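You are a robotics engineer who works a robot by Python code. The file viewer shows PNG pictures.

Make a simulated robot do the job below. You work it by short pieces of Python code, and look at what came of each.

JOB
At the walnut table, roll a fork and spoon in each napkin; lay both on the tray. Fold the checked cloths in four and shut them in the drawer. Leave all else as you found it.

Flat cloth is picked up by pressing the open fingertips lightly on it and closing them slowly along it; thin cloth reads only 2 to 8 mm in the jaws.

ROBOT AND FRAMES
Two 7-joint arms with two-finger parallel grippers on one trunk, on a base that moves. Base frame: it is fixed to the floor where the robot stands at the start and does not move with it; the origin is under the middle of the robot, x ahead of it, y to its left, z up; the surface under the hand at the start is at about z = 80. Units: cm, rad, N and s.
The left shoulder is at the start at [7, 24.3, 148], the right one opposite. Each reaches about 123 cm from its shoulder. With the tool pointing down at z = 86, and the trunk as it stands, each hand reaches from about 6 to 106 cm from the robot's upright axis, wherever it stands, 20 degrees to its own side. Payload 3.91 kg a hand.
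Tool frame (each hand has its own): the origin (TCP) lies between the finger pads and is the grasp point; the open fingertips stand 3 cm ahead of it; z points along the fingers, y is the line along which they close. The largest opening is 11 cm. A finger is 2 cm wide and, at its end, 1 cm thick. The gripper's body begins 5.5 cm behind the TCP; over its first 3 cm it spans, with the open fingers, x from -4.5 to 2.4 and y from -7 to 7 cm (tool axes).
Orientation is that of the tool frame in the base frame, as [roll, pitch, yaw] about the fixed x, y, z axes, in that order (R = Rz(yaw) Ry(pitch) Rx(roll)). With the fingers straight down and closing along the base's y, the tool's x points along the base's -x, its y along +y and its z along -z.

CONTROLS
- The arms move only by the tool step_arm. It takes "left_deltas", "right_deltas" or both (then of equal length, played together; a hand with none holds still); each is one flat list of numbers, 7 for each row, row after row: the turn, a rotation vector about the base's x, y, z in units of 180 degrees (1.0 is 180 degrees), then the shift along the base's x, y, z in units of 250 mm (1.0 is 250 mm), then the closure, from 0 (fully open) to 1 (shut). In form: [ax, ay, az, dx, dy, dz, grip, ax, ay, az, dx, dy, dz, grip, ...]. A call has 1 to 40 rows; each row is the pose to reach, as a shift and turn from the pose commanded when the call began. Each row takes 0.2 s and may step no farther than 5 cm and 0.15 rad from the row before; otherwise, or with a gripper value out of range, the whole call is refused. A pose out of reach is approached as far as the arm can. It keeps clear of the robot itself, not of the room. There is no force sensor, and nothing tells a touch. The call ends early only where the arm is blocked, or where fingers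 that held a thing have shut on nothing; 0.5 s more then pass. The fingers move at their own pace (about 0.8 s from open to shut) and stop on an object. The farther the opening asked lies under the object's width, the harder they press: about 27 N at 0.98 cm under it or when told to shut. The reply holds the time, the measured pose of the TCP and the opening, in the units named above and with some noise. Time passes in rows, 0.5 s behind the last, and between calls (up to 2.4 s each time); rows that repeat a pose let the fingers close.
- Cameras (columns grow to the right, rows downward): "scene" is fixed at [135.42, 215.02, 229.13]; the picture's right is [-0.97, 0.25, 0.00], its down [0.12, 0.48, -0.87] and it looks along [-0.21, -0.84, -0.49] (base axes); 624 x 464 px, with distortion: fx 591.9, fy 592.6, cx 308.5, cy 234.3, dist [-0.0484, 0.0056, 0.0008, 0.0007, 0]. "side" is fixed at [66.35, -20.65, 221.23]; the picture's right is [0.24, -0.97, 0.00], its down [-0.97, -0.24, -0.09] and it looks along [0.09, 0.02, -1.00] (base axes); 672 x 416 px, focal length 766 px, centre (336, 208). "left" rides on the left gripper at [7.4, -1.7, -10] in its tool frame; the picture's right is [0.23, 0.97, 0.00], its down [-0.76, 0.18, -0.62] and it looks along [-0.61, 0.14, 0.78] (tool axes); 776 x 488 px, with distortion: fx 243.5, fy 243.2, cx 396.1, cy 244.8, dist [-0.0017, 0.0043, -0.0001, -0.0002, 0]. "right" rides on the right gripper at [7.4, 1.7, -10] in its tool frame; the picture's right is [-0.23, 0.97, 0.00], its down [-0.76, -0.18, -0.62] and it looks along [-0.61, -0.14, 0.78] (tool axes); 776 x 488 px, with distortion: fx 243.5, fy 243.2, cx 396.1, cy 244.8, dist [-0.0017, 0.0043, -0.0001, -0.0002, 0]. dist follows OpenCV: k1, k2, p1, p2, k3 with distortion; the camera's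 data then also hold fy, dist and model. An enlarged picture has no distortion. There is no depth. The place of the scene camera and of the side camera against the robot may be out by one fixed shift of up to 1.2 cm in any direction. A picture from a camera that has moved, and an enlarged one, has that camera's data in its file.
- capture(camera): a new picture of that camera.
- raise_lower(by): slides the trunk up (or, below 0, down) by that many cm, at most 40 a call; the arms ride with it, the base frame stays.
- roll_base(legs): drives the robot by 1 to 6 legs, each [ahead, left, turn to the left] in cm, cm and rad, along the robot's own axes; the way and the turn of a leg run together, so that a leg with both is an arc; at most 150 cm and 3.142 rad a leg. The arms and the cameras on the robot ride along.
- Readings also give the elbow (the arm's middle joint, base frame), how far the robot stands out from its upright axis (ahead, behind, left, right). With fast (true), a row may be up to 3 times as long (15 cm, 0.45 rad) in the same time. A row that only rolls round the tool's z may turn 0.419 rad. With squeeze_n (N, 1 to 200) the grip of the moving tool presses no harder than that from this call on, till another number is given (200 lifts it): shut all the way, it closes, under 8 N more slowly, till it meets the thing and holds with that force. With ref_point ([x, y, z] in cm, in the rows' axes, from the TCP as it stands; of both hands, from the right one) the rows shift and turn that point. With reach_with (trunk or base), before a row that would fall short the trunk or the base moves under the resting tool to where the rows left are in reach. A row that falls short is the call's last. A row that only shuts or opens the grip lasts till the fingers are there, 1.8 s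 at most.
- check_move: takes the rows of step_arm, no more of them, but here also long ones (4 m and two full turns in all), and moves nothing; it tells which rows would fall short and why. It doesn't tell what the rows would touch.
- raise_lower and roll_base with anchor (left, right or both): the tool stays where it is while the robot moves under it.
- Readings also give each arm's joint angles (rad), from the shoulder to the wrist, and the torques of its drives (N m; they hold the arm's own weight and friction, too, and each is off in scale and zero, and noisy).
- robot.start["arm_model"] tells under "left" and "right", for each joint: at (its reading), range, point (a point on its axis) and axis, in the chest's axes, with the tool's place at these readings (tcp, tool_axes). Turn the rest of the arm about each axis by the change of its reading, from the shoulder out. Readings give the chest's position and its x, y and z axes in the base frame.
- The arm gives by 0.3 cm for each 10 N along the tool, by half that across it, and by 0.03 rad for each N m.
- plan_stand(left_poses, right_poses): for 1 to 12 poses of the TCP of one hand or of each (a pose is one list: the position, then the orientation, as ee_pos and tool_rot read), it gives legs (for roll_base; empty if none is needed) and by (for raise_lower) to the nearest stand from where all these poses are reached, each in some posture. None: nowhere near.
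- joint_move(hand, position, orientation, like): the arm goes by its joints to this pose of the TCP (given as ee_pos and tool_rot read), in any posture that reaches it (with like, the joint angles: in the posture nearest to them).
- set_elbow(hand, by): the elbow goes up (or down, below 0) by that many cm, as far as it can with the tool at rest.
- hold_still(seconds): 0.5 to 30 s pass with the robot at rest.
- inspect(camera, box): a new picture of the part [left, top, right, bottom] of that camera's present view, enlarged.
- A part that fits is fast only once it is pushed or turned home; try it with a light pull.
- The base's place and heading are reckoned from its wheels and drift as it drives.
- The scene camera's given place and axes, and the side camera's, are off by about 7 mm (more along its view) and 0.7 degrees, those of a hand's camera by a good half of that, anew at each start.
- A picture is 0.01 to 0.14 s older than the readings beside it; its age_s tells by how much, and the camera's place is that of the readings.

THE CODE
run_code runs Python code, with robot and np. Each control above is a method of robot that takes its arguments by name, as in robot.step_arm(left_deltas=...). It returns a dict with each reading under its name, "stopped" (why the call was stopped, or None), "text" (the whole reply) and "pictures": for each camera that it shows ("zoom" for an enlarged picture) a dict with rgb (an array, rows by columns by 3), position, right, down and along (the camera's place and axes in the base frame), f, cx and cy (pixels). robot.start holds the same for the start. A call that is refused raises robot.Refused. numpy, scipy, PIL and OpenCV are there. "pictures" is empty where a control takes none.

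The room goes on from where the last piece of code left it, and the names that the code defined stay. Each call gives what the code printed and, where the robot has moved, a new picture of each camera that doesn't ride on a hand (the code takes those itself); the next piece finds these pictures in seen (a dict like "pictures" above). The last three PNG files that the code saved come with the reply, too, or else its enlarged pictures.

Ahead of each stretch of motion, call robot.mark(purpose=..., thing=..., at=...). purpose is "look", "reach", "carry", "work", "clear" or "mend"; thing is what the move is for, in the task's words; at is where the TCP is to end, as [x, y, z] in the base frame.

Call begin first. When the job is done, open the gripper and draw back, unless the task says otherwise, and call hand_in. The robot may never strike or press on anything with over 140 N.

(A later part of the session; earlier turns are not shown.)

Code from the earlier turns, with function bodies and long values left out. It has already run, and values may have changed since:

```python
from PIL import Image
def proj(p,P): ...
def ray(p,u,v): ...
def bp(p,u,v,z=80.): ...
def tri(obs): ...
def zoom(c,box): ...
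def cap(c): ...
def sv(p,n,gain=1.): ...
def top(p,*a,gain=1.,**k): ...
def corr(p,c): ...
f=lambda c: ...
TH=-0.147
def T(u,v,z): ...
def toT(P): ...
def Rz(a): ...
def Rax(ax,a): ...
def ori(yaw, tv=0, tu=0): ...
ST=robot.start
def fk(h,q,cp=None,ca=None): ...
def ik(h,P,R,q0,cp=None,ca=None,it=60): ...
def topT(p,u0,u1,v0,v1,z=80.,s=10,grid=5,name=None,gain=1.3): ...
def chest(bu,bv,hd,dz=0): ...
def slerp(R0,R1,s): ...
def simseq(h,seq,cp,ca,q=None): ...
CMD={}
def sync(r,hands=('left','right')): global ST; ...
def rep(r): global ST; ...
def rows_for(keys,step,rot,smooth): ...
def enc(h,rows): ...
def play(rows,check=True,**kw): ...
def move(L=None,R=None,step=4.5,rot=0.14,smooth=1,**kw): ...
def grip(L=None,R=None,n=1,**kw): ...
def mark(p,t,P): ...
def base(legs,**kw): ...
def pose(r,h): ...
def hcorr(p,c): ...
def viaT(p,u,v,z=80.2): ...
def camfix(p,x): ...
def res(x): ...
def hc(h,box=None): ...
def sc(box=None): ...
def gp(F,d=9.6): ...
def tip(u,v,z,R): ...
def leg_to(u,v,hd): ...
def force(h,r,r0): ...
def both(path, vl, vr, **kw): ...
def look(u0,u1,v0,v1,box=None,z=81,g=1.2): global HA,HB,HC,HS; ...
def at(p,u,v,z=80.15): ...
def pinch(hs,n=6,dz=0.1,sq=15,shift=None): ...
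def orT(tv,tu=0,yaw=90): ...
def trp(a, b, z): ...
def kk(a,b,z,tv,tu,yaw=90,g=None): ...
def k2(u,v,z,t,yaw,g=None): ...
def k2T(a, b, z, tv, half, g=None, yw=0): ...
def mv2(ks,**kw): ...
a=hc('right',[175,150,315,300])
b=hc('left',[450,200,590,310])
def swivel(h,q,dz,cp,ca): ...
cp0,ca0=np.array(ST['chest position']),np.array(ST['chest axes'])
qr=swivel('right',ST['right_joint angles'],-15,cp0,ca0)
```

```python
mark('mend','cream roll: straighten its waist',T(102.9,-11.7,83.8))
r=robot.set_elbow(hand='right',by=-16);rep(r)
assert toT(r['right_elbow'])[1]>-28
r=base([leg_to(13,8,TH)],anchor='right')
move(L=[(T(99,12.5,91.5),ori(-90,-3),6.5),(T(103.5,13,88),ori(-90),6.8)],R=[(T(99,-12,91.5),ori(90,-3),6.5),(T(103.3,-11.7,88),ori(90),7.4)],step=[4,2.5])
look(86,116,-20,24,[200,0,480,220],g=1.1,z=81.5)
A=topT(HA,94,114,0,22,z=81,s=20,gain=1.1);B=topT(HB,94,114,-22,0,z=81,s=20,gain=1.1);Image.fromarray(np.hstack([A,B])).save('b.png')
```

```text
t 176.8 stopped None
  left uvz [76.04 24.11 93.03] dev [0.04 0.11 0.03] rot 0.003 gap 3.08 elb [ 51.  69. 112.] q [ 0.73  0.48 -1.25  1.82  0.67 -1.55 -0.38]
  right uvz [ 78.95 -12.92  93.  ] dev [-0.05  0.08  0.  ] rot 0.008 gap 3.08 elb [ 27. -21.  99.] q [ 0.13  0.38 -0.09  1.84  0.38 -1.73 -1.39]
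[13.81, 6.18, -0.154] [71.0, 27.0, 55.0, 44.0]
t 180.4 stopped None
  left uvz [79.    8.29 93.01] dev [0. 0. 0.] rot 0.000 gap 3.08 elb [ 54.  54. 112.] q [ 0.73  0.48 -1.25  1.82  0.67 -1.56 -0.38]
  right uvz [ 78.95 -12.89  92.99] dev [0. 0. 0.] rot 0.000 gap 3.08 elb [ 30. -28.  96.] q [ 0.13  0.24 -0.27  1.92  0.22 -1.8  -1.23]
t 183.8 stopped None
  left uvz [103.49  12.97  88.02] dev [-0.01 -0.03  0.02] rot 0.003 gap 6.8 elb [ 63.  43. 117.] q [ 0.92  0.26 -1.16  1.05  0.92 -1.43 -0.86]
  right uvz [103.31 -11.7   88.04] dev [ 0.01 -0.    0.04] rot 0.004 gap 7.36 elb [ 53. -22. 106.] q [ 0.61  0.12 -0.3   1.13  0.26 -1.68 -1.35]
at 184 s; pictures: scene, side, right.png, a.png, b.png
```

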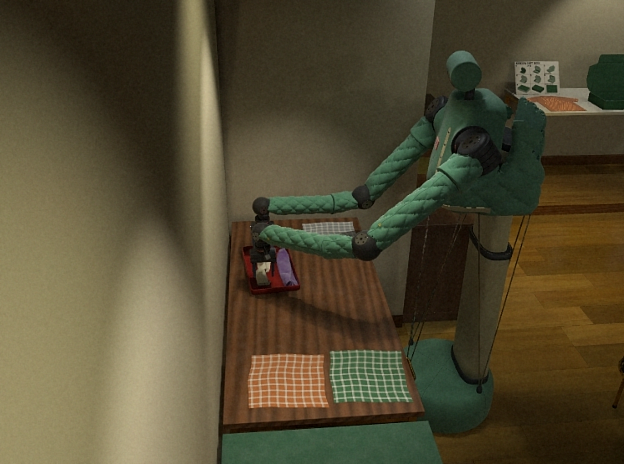

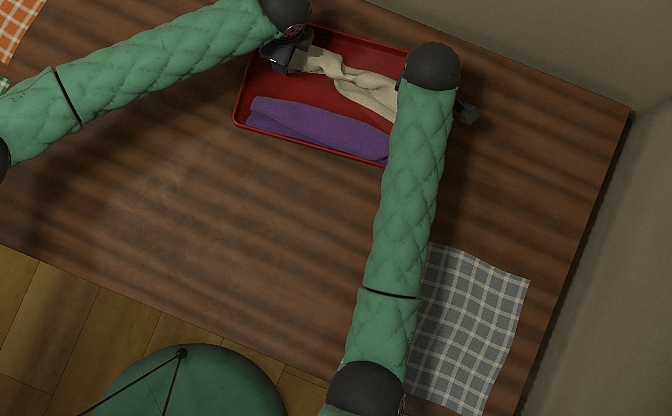

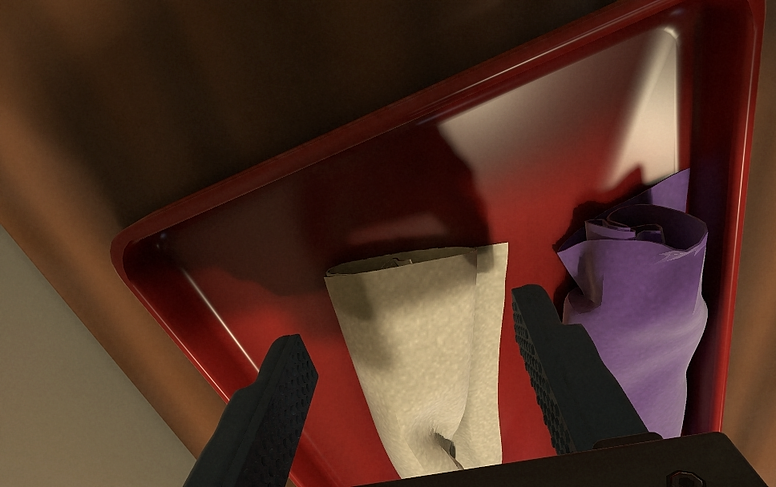

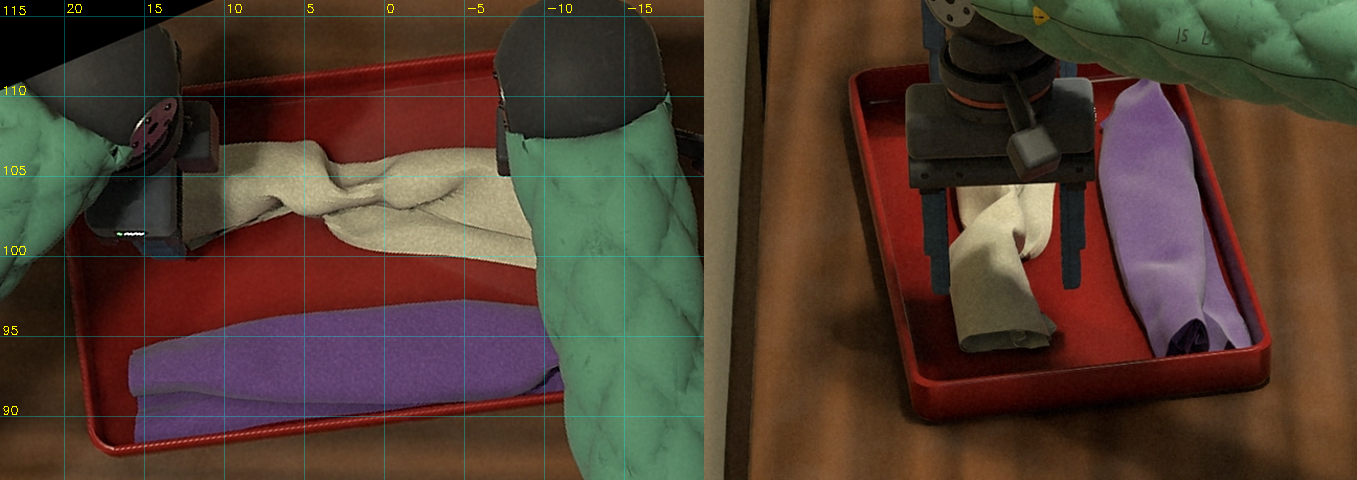

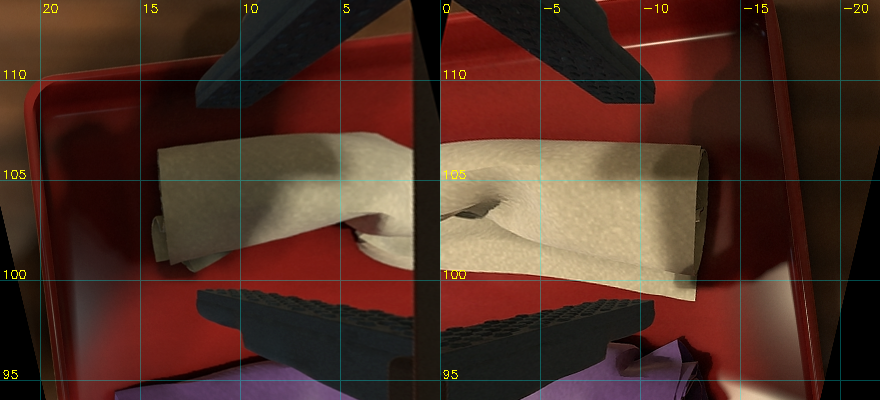

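```python
move(L=[(T(103.55,12.8,83.65),None,7.0)],R=[(T(103.5,-11.5,83.8),None,None)],step=1.3)
r=grip(0,0,squeeze_n=18)
move(L=[(T(103.9,13.0,85.3),None,None),(T(104.3,13.6,87.2),None,None)],R=[(T(104.3,-11.6,85.4),None,None),(T(105.8,-12.0,87.2),None,None)],step=.8)
look(86,116,-20,24,[200,0,480,220],g=1.1,z=83.5)
```

```text
t 185.1 stopped None
  left uvz [103.5   12.73  83.65] dev [-0.05 -0.07  0.  ] rot 0.003 gap 6.8 elb [ 63.  41. 116.] q [ 0.9   0.22 -1.16  0.96  0.9  -1.36 -0.9 ]
  right uvz [103.48 -11.59  83.85] dev [-0.02 -0.09  0.05] rot 0.004 gap 7.36 elb [ 53. -21. 106.] q [ 0.61  0.1  -0.31  1.04  0.26 -1.6  -1.36]
t 188.4 stopped None
  left uvz [103.51  12.77  83.72] dev [-0.04 -0.03  0.07] rot 0.005 gap 0.41 elb [ 63.  41. 116.] q [ 0.9   0.22 -1.16  0.96  0.9  -1.36 -0.9 ]
  right uvz [103.5  -11.56  83.84] dev [-0.   -0.06  0.04] rot 0.004 gap 0.5 elb [ 53. -21. 106.] q [ 0.61  0.1  -0.31  1.04  0.26 -1.59 -1.36]
t 190.2 stopped None
  left uvz [104.21  13.56  87.24] dev [-0.09 -0.04  0.04] rot 0.005 gap 0.41 elb [ 63.  42. 117.] q [ 0.92  0.26 -1.16  1.02  0.92 -1.4  -0.88]
  right uvz [105.8  -12.03  87.23] dev [ 0.   -0.03  0.03] rot 0.004 gap 0.5 elb [ 55. -21. 108.] q [ 0.66  0.11 -0.31  1.02  0.27 -1.62 -1.37]
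at 190 s; pictures: scene, side, left.png, right.png, a.png
```

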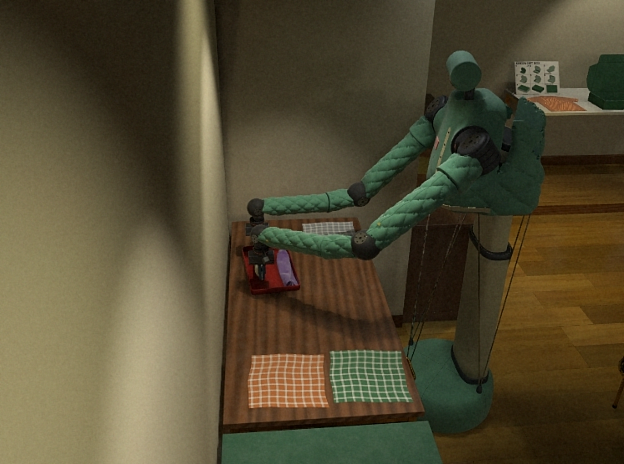

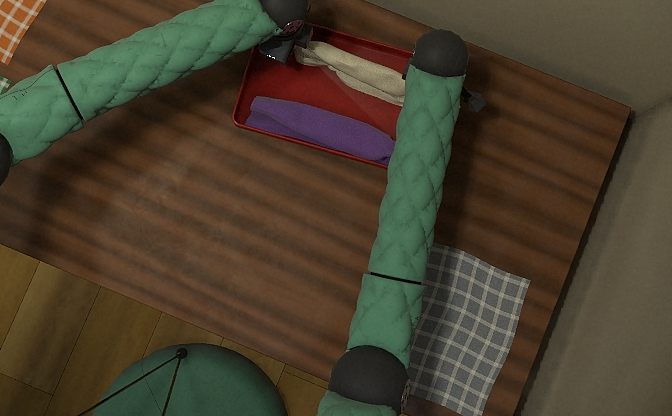

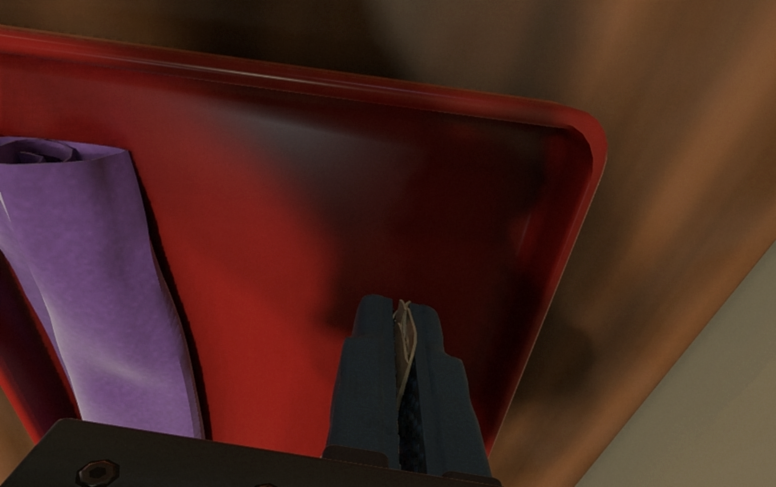

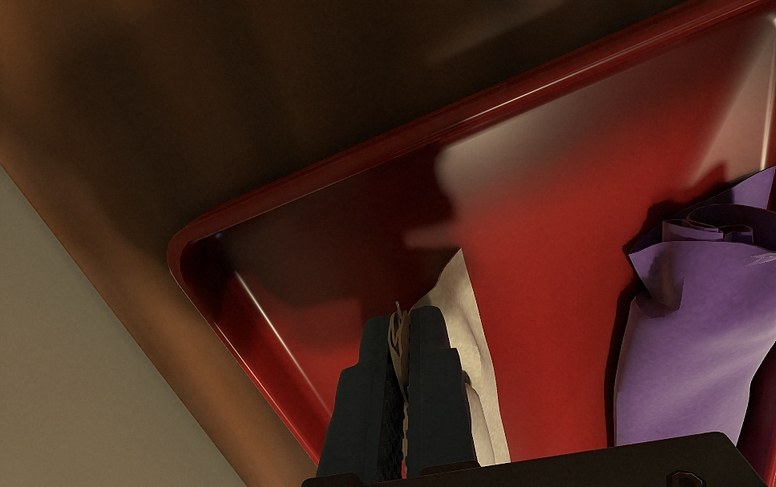

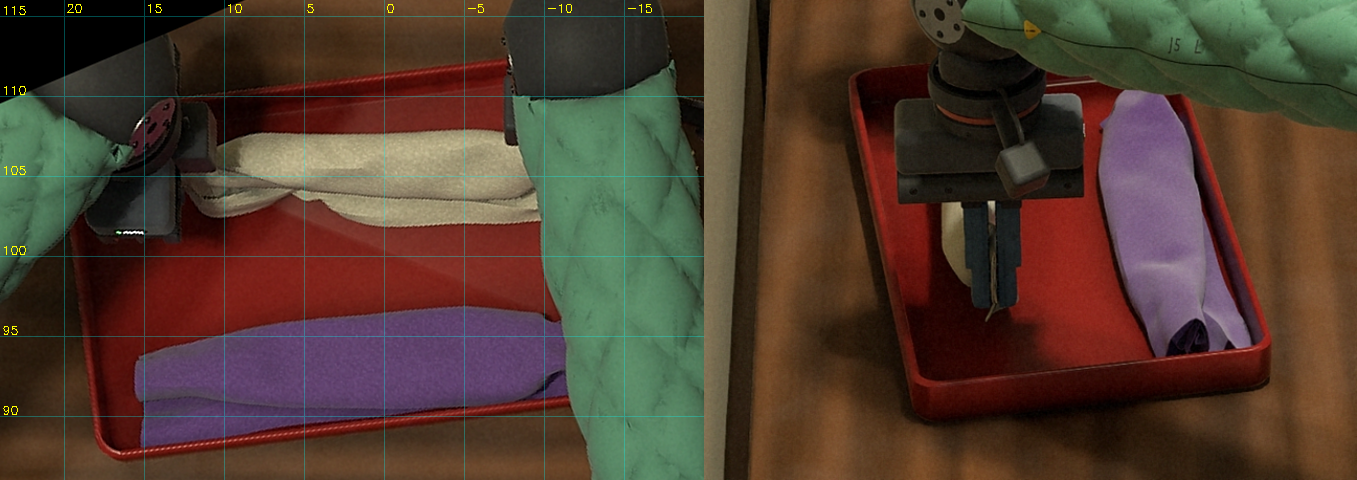

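```python
move(L=[k2(104.5,13.55,81.9,-6,-90),k2(103.2,13.5,81.8,-34,-90)],R=[k2(106,-12,81.9,-6,90),k2(104.2,-12,81.85,-34,90)],step=.9,rot=.08)
mark('clear','cream roll',T(98,-12,90))
grip(2.3,2.3)
move(L=[(CMD['left'][0]+T(-2.5,.3,4.5),None,None),(T(88,2,94),ori(-125,-12),3.5)],R=[(CMD['right'][0]+T(-2.5,-.3,4.5),None,None),(T(76,-21,94),ori(55,-14),3.5)],step=[2,4],rot=.13)
look(82,116,-20,24,[200,0,480,220],g=1.2,z=81.5)
```

```text
t 192.8 stopped None
  left uvz [101.46  13.47  84.35] dev [-0.06 -0.03  0.06] rot 0.004 gap 0.41 elb [ 57.  49. 113.] q [ 0.78  0.39 -1.25  1.33  0.35 -1.04 -0.48]
  right uvz [102.5  -11.98  84.37] dev [-0.02  0.02  0.03] rot 0.004 gap 0.5 elb [ 43. -24. 100.] q [ 0.38  0.16 -0.32  1.36  0.09 -1.09 -1.27]
t 193.6 stopped None
  left uvz [101.51  13.48  84.36] dev [-0.01 -0.02  0.07] rot 0.006 gap 2.3 elb [ 57.  49. 113.] q [ 0.78  0.39 -1.25  1.33  0.35 -1.04 -0.49]
  right uvz [102.46 -11.97  84.39] dev [-0.06  0.03  0.05] rot 0.005 gap 2.3 elb [ 42. -24. 100.] q [ 0.37  0.16 -0.32  1.36  0.09 -1.09 -1.27]
t 196.3 stopped None
  left uvz [87.98  1.95 94.03] dev [-0.02 -0.05  0.03] rot 0.002 gap 3.51 elb [ 62.  47. 118.] q [ 0.93  0.35 -1.39  1.59  0.77 -1.44 -0.96]
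  right uvz [ 75.99 -21.12  94.02] dev [-0.01 -0.12  0.02] rot 0.004 gap 3.49 elb [ 24. -24.  95.] q [ 0.01  0.14 -0.01  2.01  0.14 -1.77 -0.88]
at 196 s; pictures: scene, side, left.png, right.png, a.png
```

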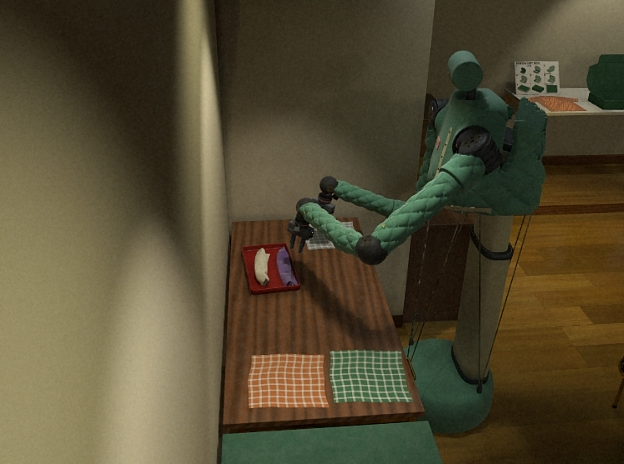

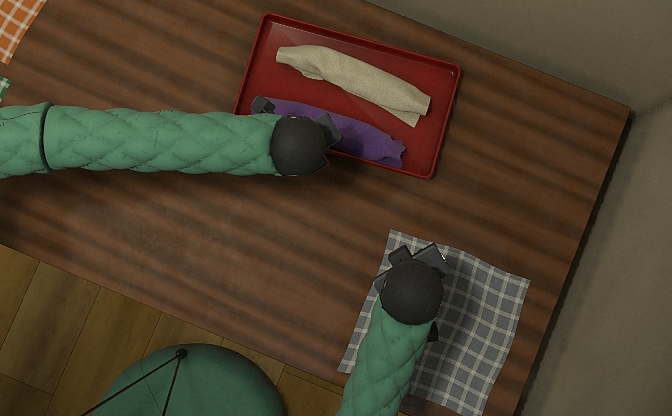

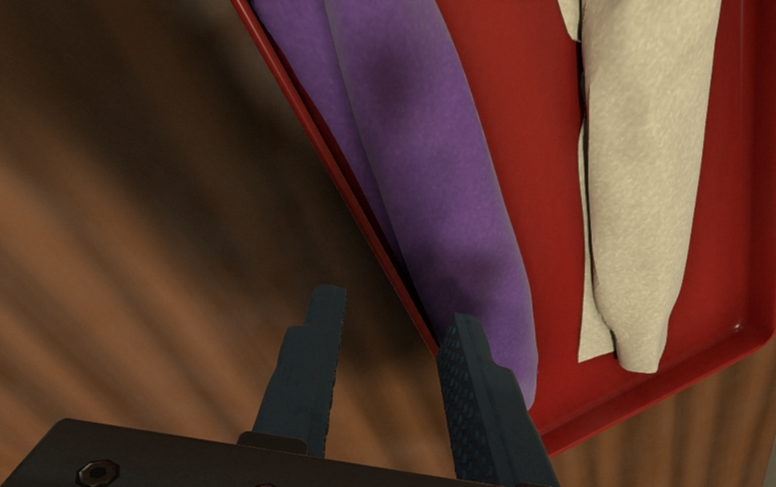

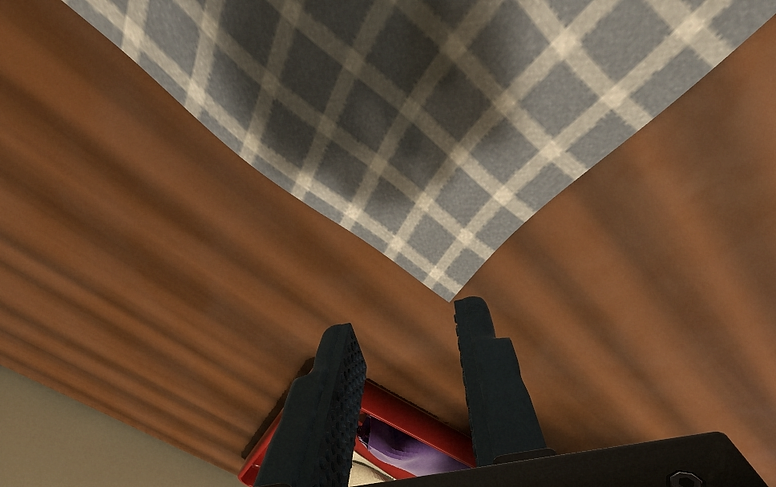

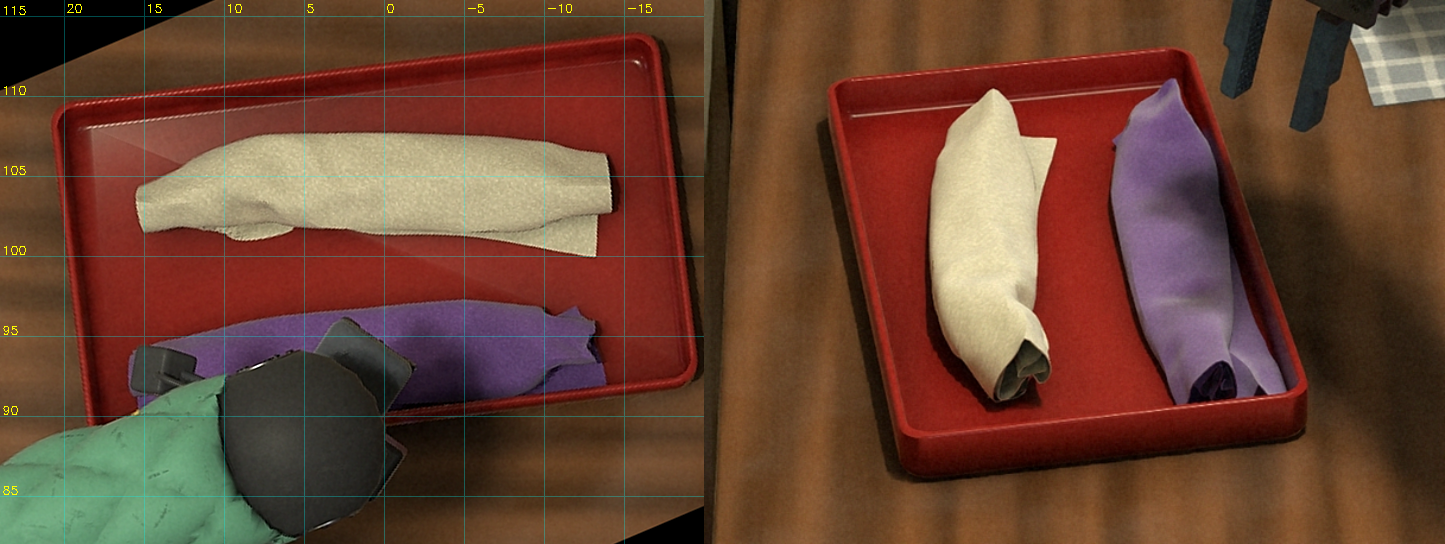

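```python
mark('reach','grey checked cloth, middle line',T(56.7,-30.4,83))
move(L=[(T(84,-16,93),ori(-155,-6),4),(T(79.8,-30,87.5),ori(-180),4)],R=[(T(63,-28,91.5),ori(24,-8),4),(T(56.8,-30.4,87.5),ori(0),4)],step=3.5,rot=.13)
a=hc('left');b=hc('right')
A=topT(a,48,88,-50,-10,z=80.15,s=17,gain=1.3);B=topT(b,48,88,-50,-10,z=80.15,s=17,gain=1.4);Image.fromarray(np.hstack([A,B])).save('a.png')
```

```text
t 199.7 stopped None
  left uvz [ 79.72 -30.18  87.52] dev [-0.08 -0.18  0.02] rot 0.003 gap 4.1 elb [ 62.  16. 119.] q [ 0.96 -0.23 -1.56  0.99  0.99 -1.38 -1.86]
  right uvz [ 56.78 -30.52  87.49] dev [-0.02 -0.12 -0.01] rot 0.004 gap 4.1 elb [ 11. -13.  95.] q [-0.23 -0.09  0.35  2.14 -0.   -1.88 -0.37]
at 200 s; pictures: scene, side, a.png
```

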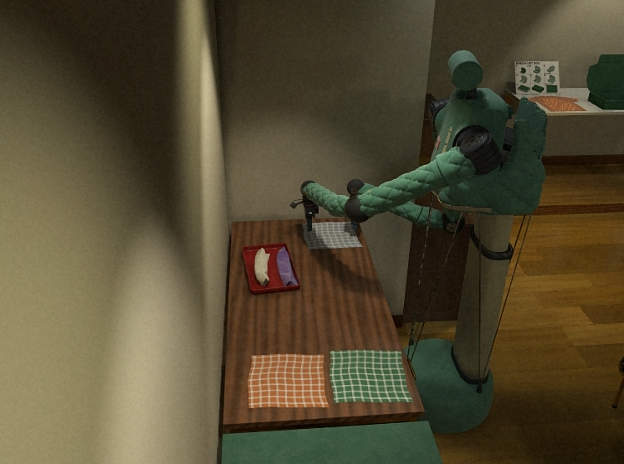

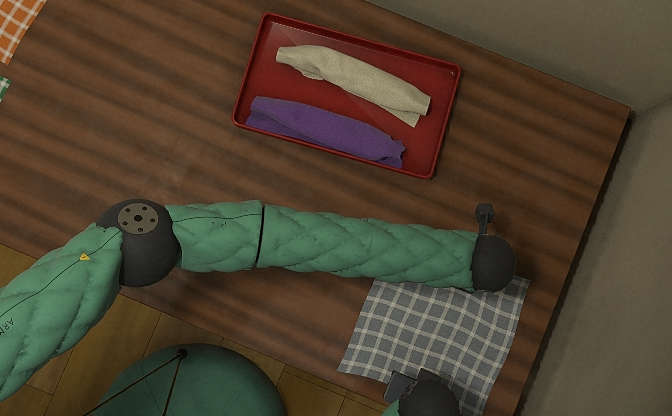

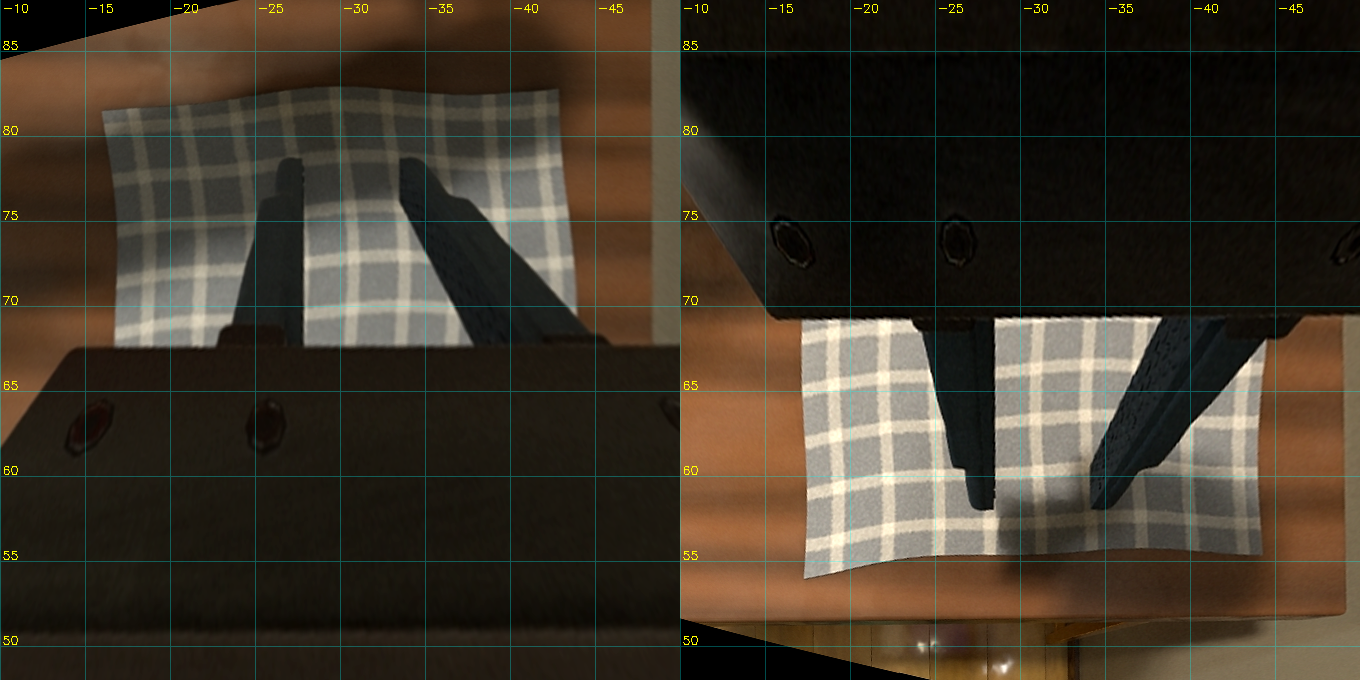

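```python
move(L=[(T(80.4,-29.6,83.8),ori(-177.2),3.4),(T(80.4,-29.6,82.93),None,None)],R=[(T(57.9,-30.65,83.8),ori(2.8),3.4),(T(57.9,-30.65,82.95),None,None)],step=[1.6,.5])
mark('work','grey checked cloth: first fold',T(57.9,-20,99))
r=grip(0,0,squeeze_n=15)
look(48,88,-50,-10,[320,200,560,416],g=1.4)
```

```text
t 201.2 stopped None
  left uvz [ 80.32 -29.73  83.2 ] dev [-0.08 -0.13  0.27] rot 0.002 gap 3.31 elb [ 61.  14. 118.] q [ 0.93 -0.26 -1.59  0.88  0.98 -1.31 -1.86]
  right uvz [ 57.92 -30.75  83.18] dev [ 0.02 -0.1   0.23] rot 0.004 gap 3.29 elb [ 11. -13.  95.] q [-0.23 -0.08  0.34  2.04  0.   -1.79 -0.4 ]
t 203.5 stopped None
  left uvz [ 80.34 -29.82  83.2 ] dev [-0.06 -0.22  0.27] rot 0.005 gap 0.23 elb [ 61.  14. 118.] q [ 0.93 -0.26 -1.59  0.88  0.98 -1.31 -1.85]
  right uvz [ 57.96 -30.74  83.18] dev [ 0.06 -0.09  0.23] rot 0.005 gap 0.23 elb [ 11. -13.  95.] q [-0.22 -0.08  0.34  2.04  0.   -1.8  -0.4 ]
at 204 s; pictures: scene, side, left.png, right.png, a.png
```

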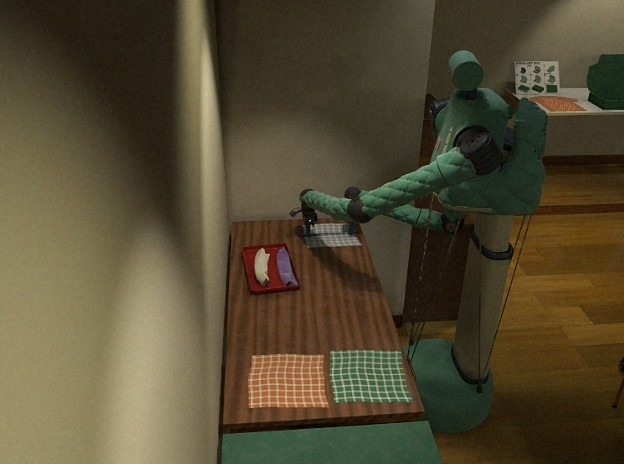

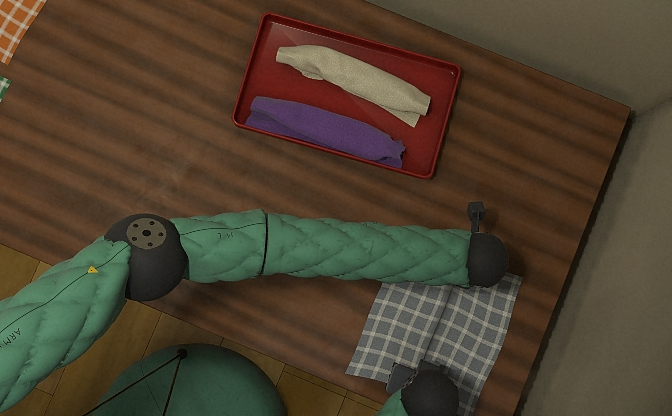

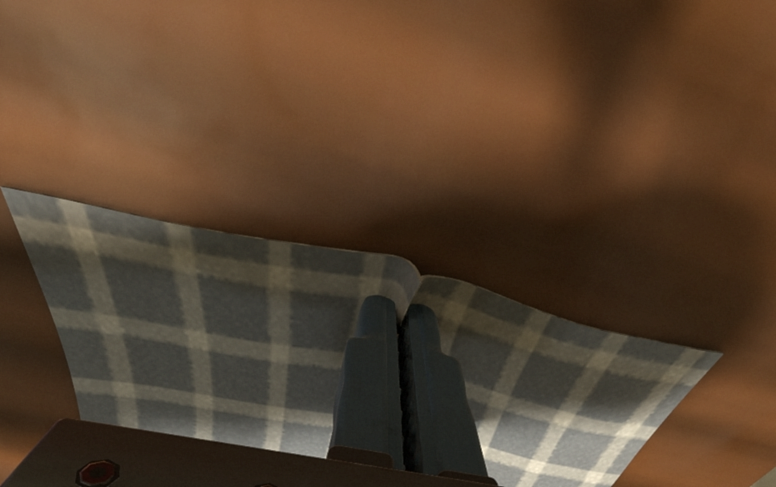

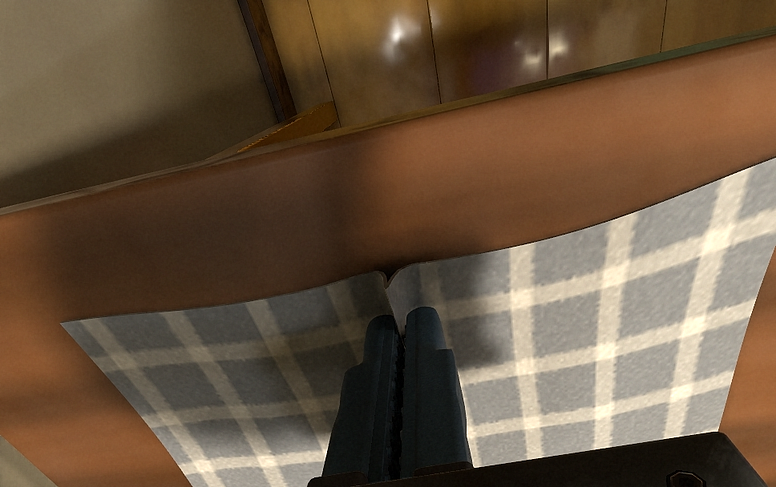

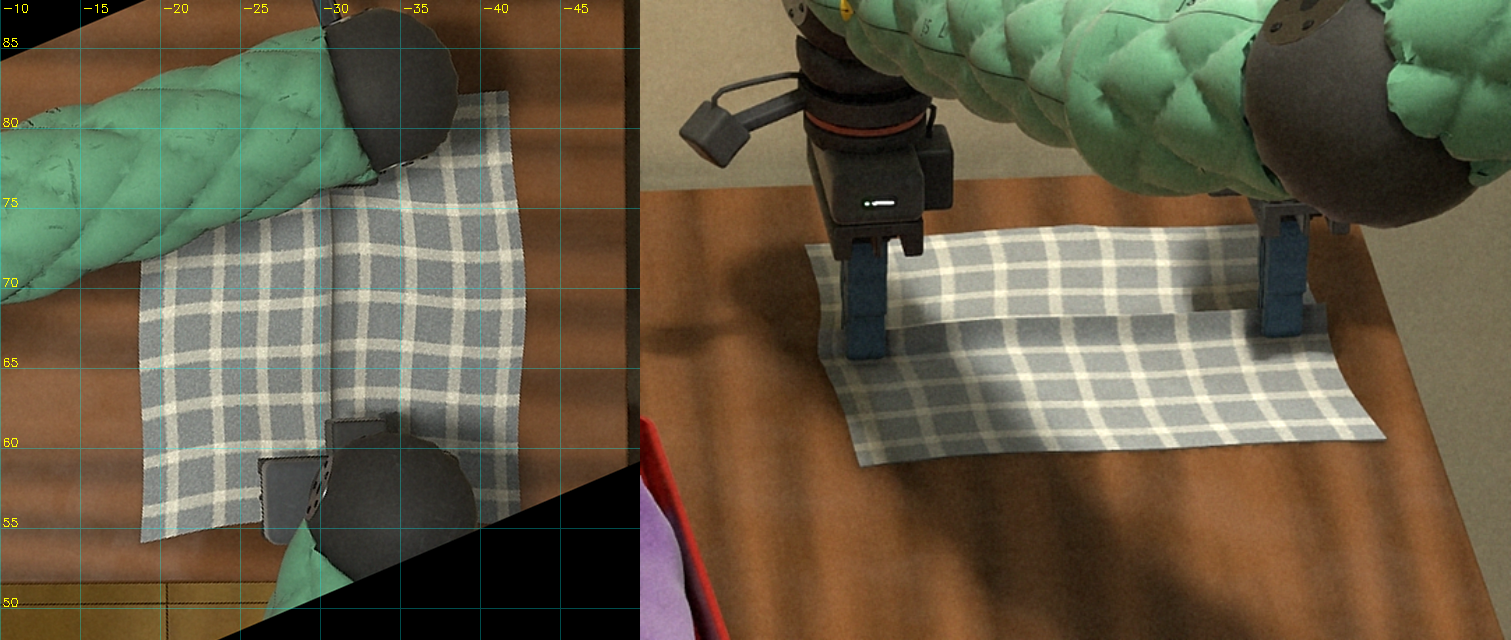

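```python
def kk2(u,v,z,yaw,tv=0,tu=0,g=None):
    R=ori(yaw,tv,tu); return (tip(u,v,z,R),R,g)
move(L=[kk2(80.4,-29.6,88,-177.2),kk2(79.5,-27.5,94.8,-180)],R=[kk2(57.9,-30.65,88,2.8,-5),kk2(57.0,-27.5,94.8,0,-12)],step=[2.2,2.4])
print(ST['stands out'])
assert ST['left_finger_gap']>.12 and ST['right_finger_gap']>.12
mark('carry','grey checked cloth, folded in half',T(57,24,97.8))
r=base([leg_to(12.5,60,TH)])
look(48,88,4,44,[20,80,300,340],g=1.3,z=88)
```

```text
t 206.6 stopped stopped in row 2 (right hand): the arm was blocked; the commanded pose is now the measured one
  left uvz [ 80.35 -29.78  83.22] dev [  0.85  -2.28 -14.58] rot 0.053 gap 0.23 elb [ 61.  15. 118.] q [ 0.93 -0.26 -1.58  0.89  0.98 -1.31 -1.86]
  right uvz [ 57.87 -30.49  83.2 ] dev [  1.49  -2.99 -14.53] rot 0.212 gap 0.23 elb [ 12. -50. 106.] q [-0.27  0.68 -0.22  2.05  0.56 -1.56  0.4 ]
time: 206.6
left_ee_pos: [75.12, -41.23, 83.22]
left_tool_rot: [-3.14, -0.002, -0.094]
left_finger_gap: 0.23
left_joint angles: [0.934, -0.257, -1.585, 0.888, 0.979, -1.309, -1.855]
left_joint torques: [25.97, -17.7, 15.65, 10.37, 0.87, 0.67, 1.19]
left_elbow: [62.5, 5.5, 117.5]
right_ee_pos: [52.78, -38.64, 83.2]
right_tool_rot: [3.14, 0.002, 3.039]
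right_finger_gap: 0.23
right_joint angles: [-0.274, 0.684, -0.218, 2.046, 0.56, -1.557, 0.405]
right_joint torques: [9.47, 21.47, 7.7, 14.28, 0.12, -0.04, 0.1]
right_elbow: [4.1, -51.1, 106.3]
left joints allow a turn about the tool's z of: [1.222, -2.443]
right joints allow a turn about the tool's z of: [2.618, -3.84]
trunk travel left (down, up): [-92.6, 1.4]
robot x, y, heading: [13.81, 6.19, -0.154]
stands out: [78.0, 27.0, 32.0, 68.0]
chest position: [14.38, 5.14, 148.07]
chest axes: [[0.9886, -0.1503, -0.005], [0.1503, 0.9886, 0.0044], [0.0043, -0.0051, 1.0]]
stopped in row 2 (right hand): the arm was blocked; the commanded pose is now the measured one
Traceback (most recent call last):
  File "code55", line 4, in <module>
    move(L=[kk2(80.4,-29.6,88,-177.2),kk2(79.5,-27.5,94.8,-180)],R=[kk2(57.9,-30.65,88,2.8,-5),kk2(57.0,-27.5,94.8,0,-12)],step=[2.2,2.4])
    ~~~~^^^^^^^^^^^^^^^^^^^^^^^^^^^^^^^^^^^^^^^^^^^^^^^^^^^^^^^^^^^^^^^^^^^^^^^^^^^^^^^^^^^^^^^^^^^^^^^^^^^^^^^^^^^^^^^^^^^^^^^^^^^^^^^^^^
  File "code8", line 52, in move
    return play(rows_for(keys,step,rot,smooth),**kw)
  File "code8", line 48, in play
    rep(r); print(r['text']); raise RuntimeError('stopped')
                              ^^^^^^^^^^^^^^^^^^^^^^^^^^^^^
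RuntimeError: stopped
at 207 s; pictures: scene, side
```

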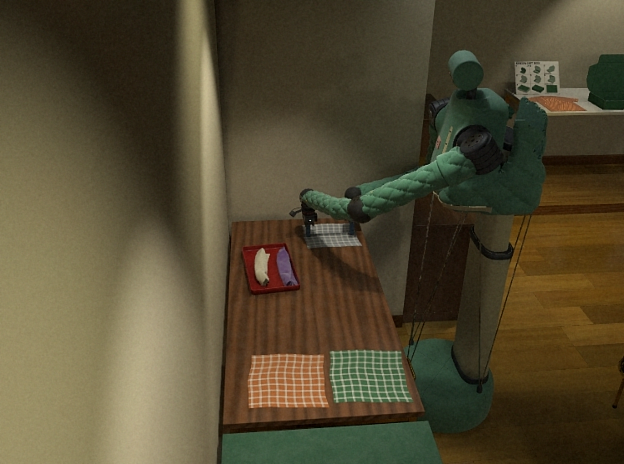

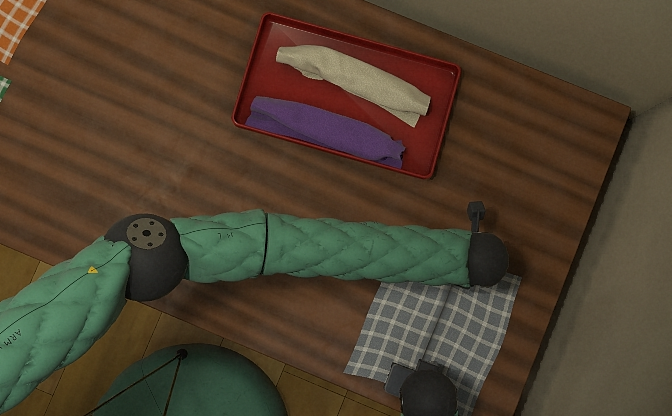

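```python
sync(ST)
mark('mend','right elbow away from the wall',T(57.9,21,84.6))
r=robot.raise_lower(by=1.3);sync(r);rep(r)
mark('carry','grey checked cloth',T(57.9,21,84.6))
r=base([leg_to(13,60,ST['robot x, y, heading'][2])])
look(48,88,0,40,[20,80,300,340],g=1.3,z=81)
```

```text
t 207.5 stopped None
  left uvz [ 80.29 -29.76  84.55] dev [0. 0. 0.] rot 0.000 gap 0.23 elb [ 61.  15. 119.] q [ 0.93 -0.26 -1.58  0.89  0.98 -1.31 -1.86]
  right uvz [ 57.81 -30.55  84.44] dev [0. 0. 0.] rot 0.000 gap 0.23 elb [ 12. -50. 108.] q [-0.27  0.68 -0.22  2.04  0.56 -1.56  0.41]
[21.48, 58.71, -0.16] [78.0, 27.0, 32.0, 68.0]
t 210.8 stopped None
  left uvz [80.   23.47 84.41] dev [0. 0. 0.] rot 0.000 gap 0.23 elb [ 61.  68. 119.] q [ 0.93 -0.26 -1.58  0.9   0.98 -1.31 -1.85]
  right uvz [57.58 22.82 84.38] dev [0. 0. 0.] rot 0.000 gap 0.23 elb [ 11.   4. 108.] q [-0.28  0.69 -0.22  2.05  0.56 -1.55  0.41]
at 211 s; pictures: scene, side, left.png, right.png, a.png
```

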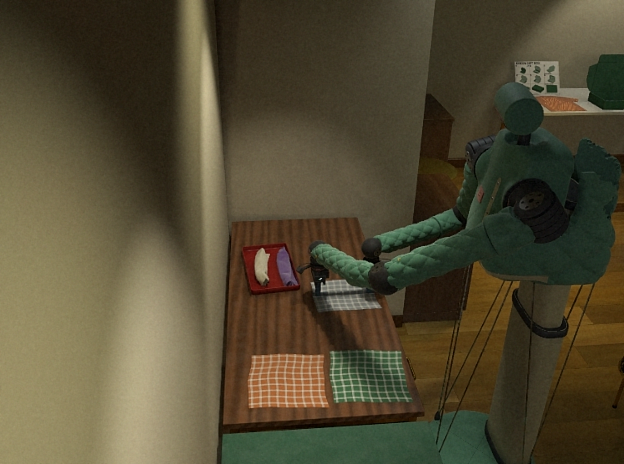

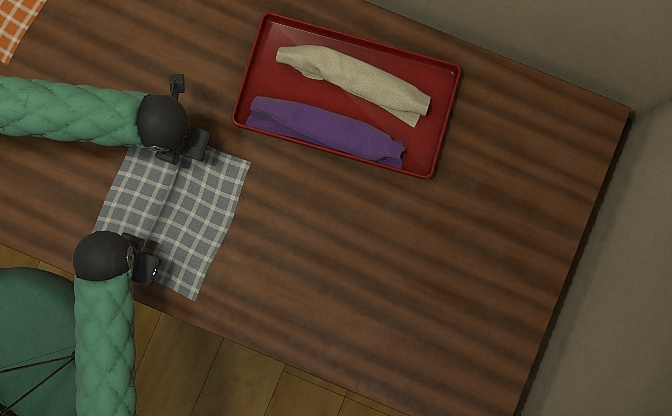

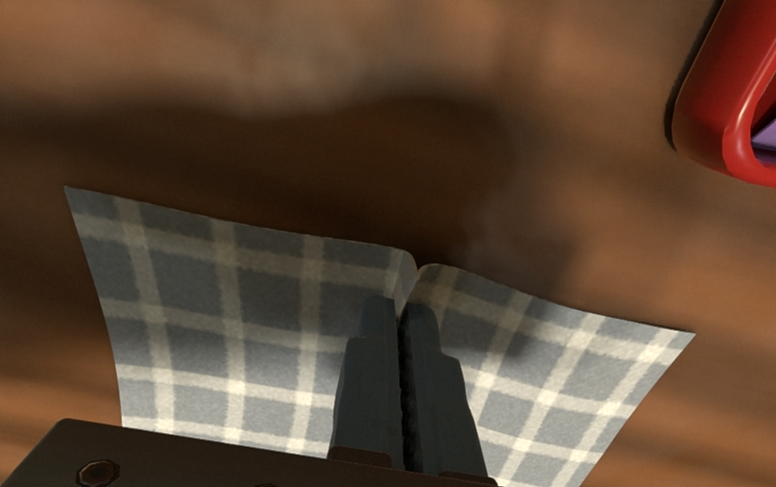

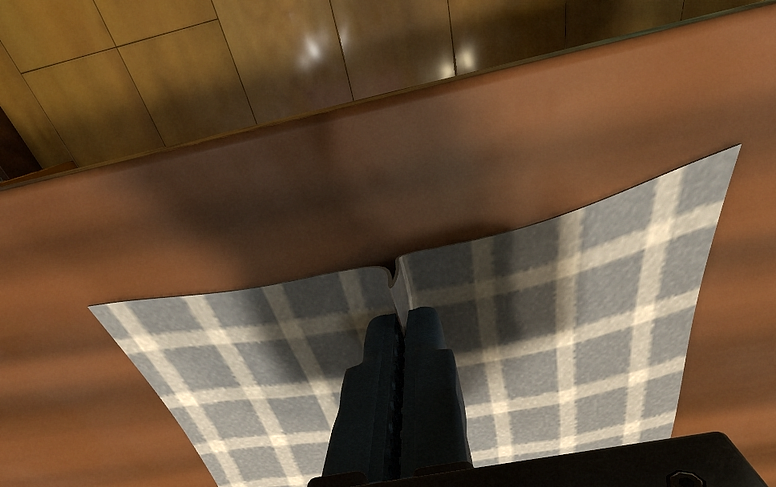

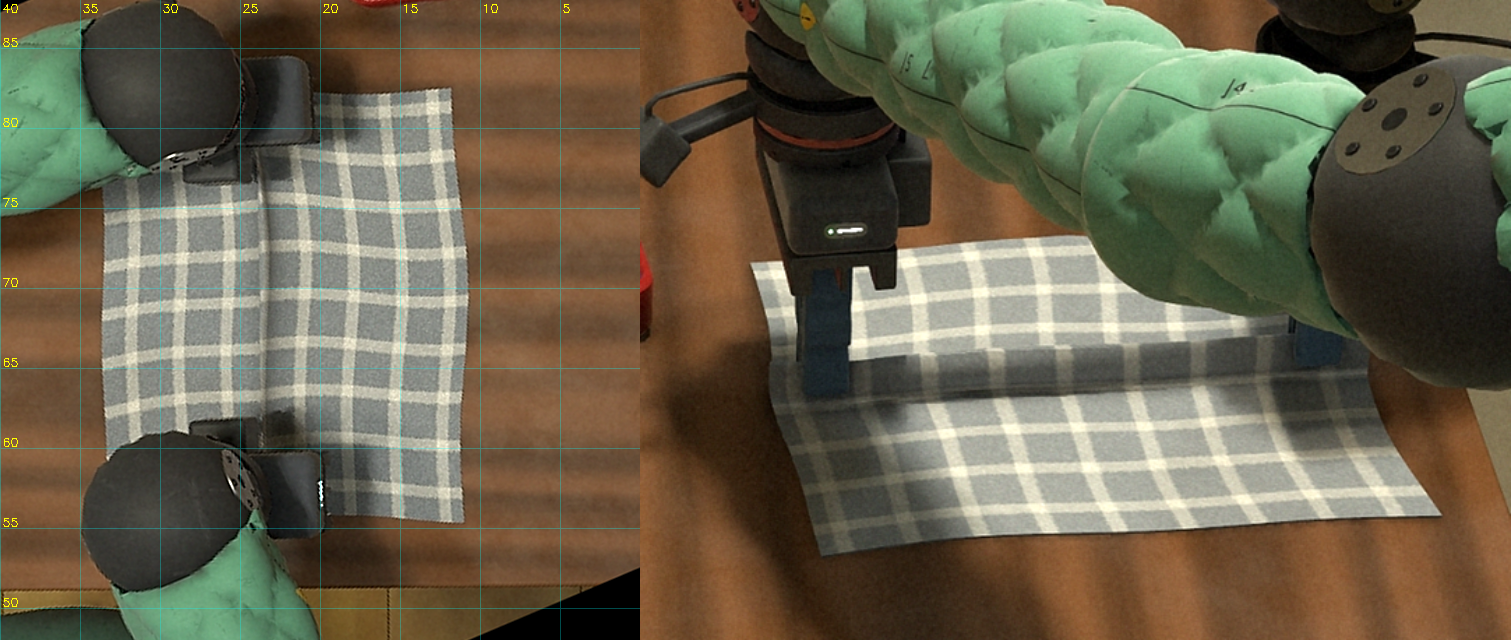

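```python
mark('work','grey checked cloth: first fold',T(57.3,33,97.5))
move(L=[kk2(80,25,88,-178),kk2(79.7,32,94.6,-180)],R=[kk2(57.55,24.5,88,2),kk2(57.25,32,94.6,0)],step=[2.4,2.6])
look(48,88,12,52,[0,80,280,340],g=1.3,z=88)
```

```text
t 213.6 stopped None
  left uvz [79.73 32.44 97.62] dev [0.03 0.44 0.02] rot 0.008 gap 0.23 elb [ 66.  81. 122.] q [ 1.04 -0.01 -1.52  1.36  1.04 -1.5  -1.76]
  right uvz [57.34 32.38 97.67] dev [0.09 0.38 0.07] rot 0.007 gap 0.23 elb [ 17.   4. 106.] q [-0.14  0.67 -0.32  2.3   0.59 -1.85  0.66]
at 216 s; pictures: scene, side, left.png, right.png, a.png
```

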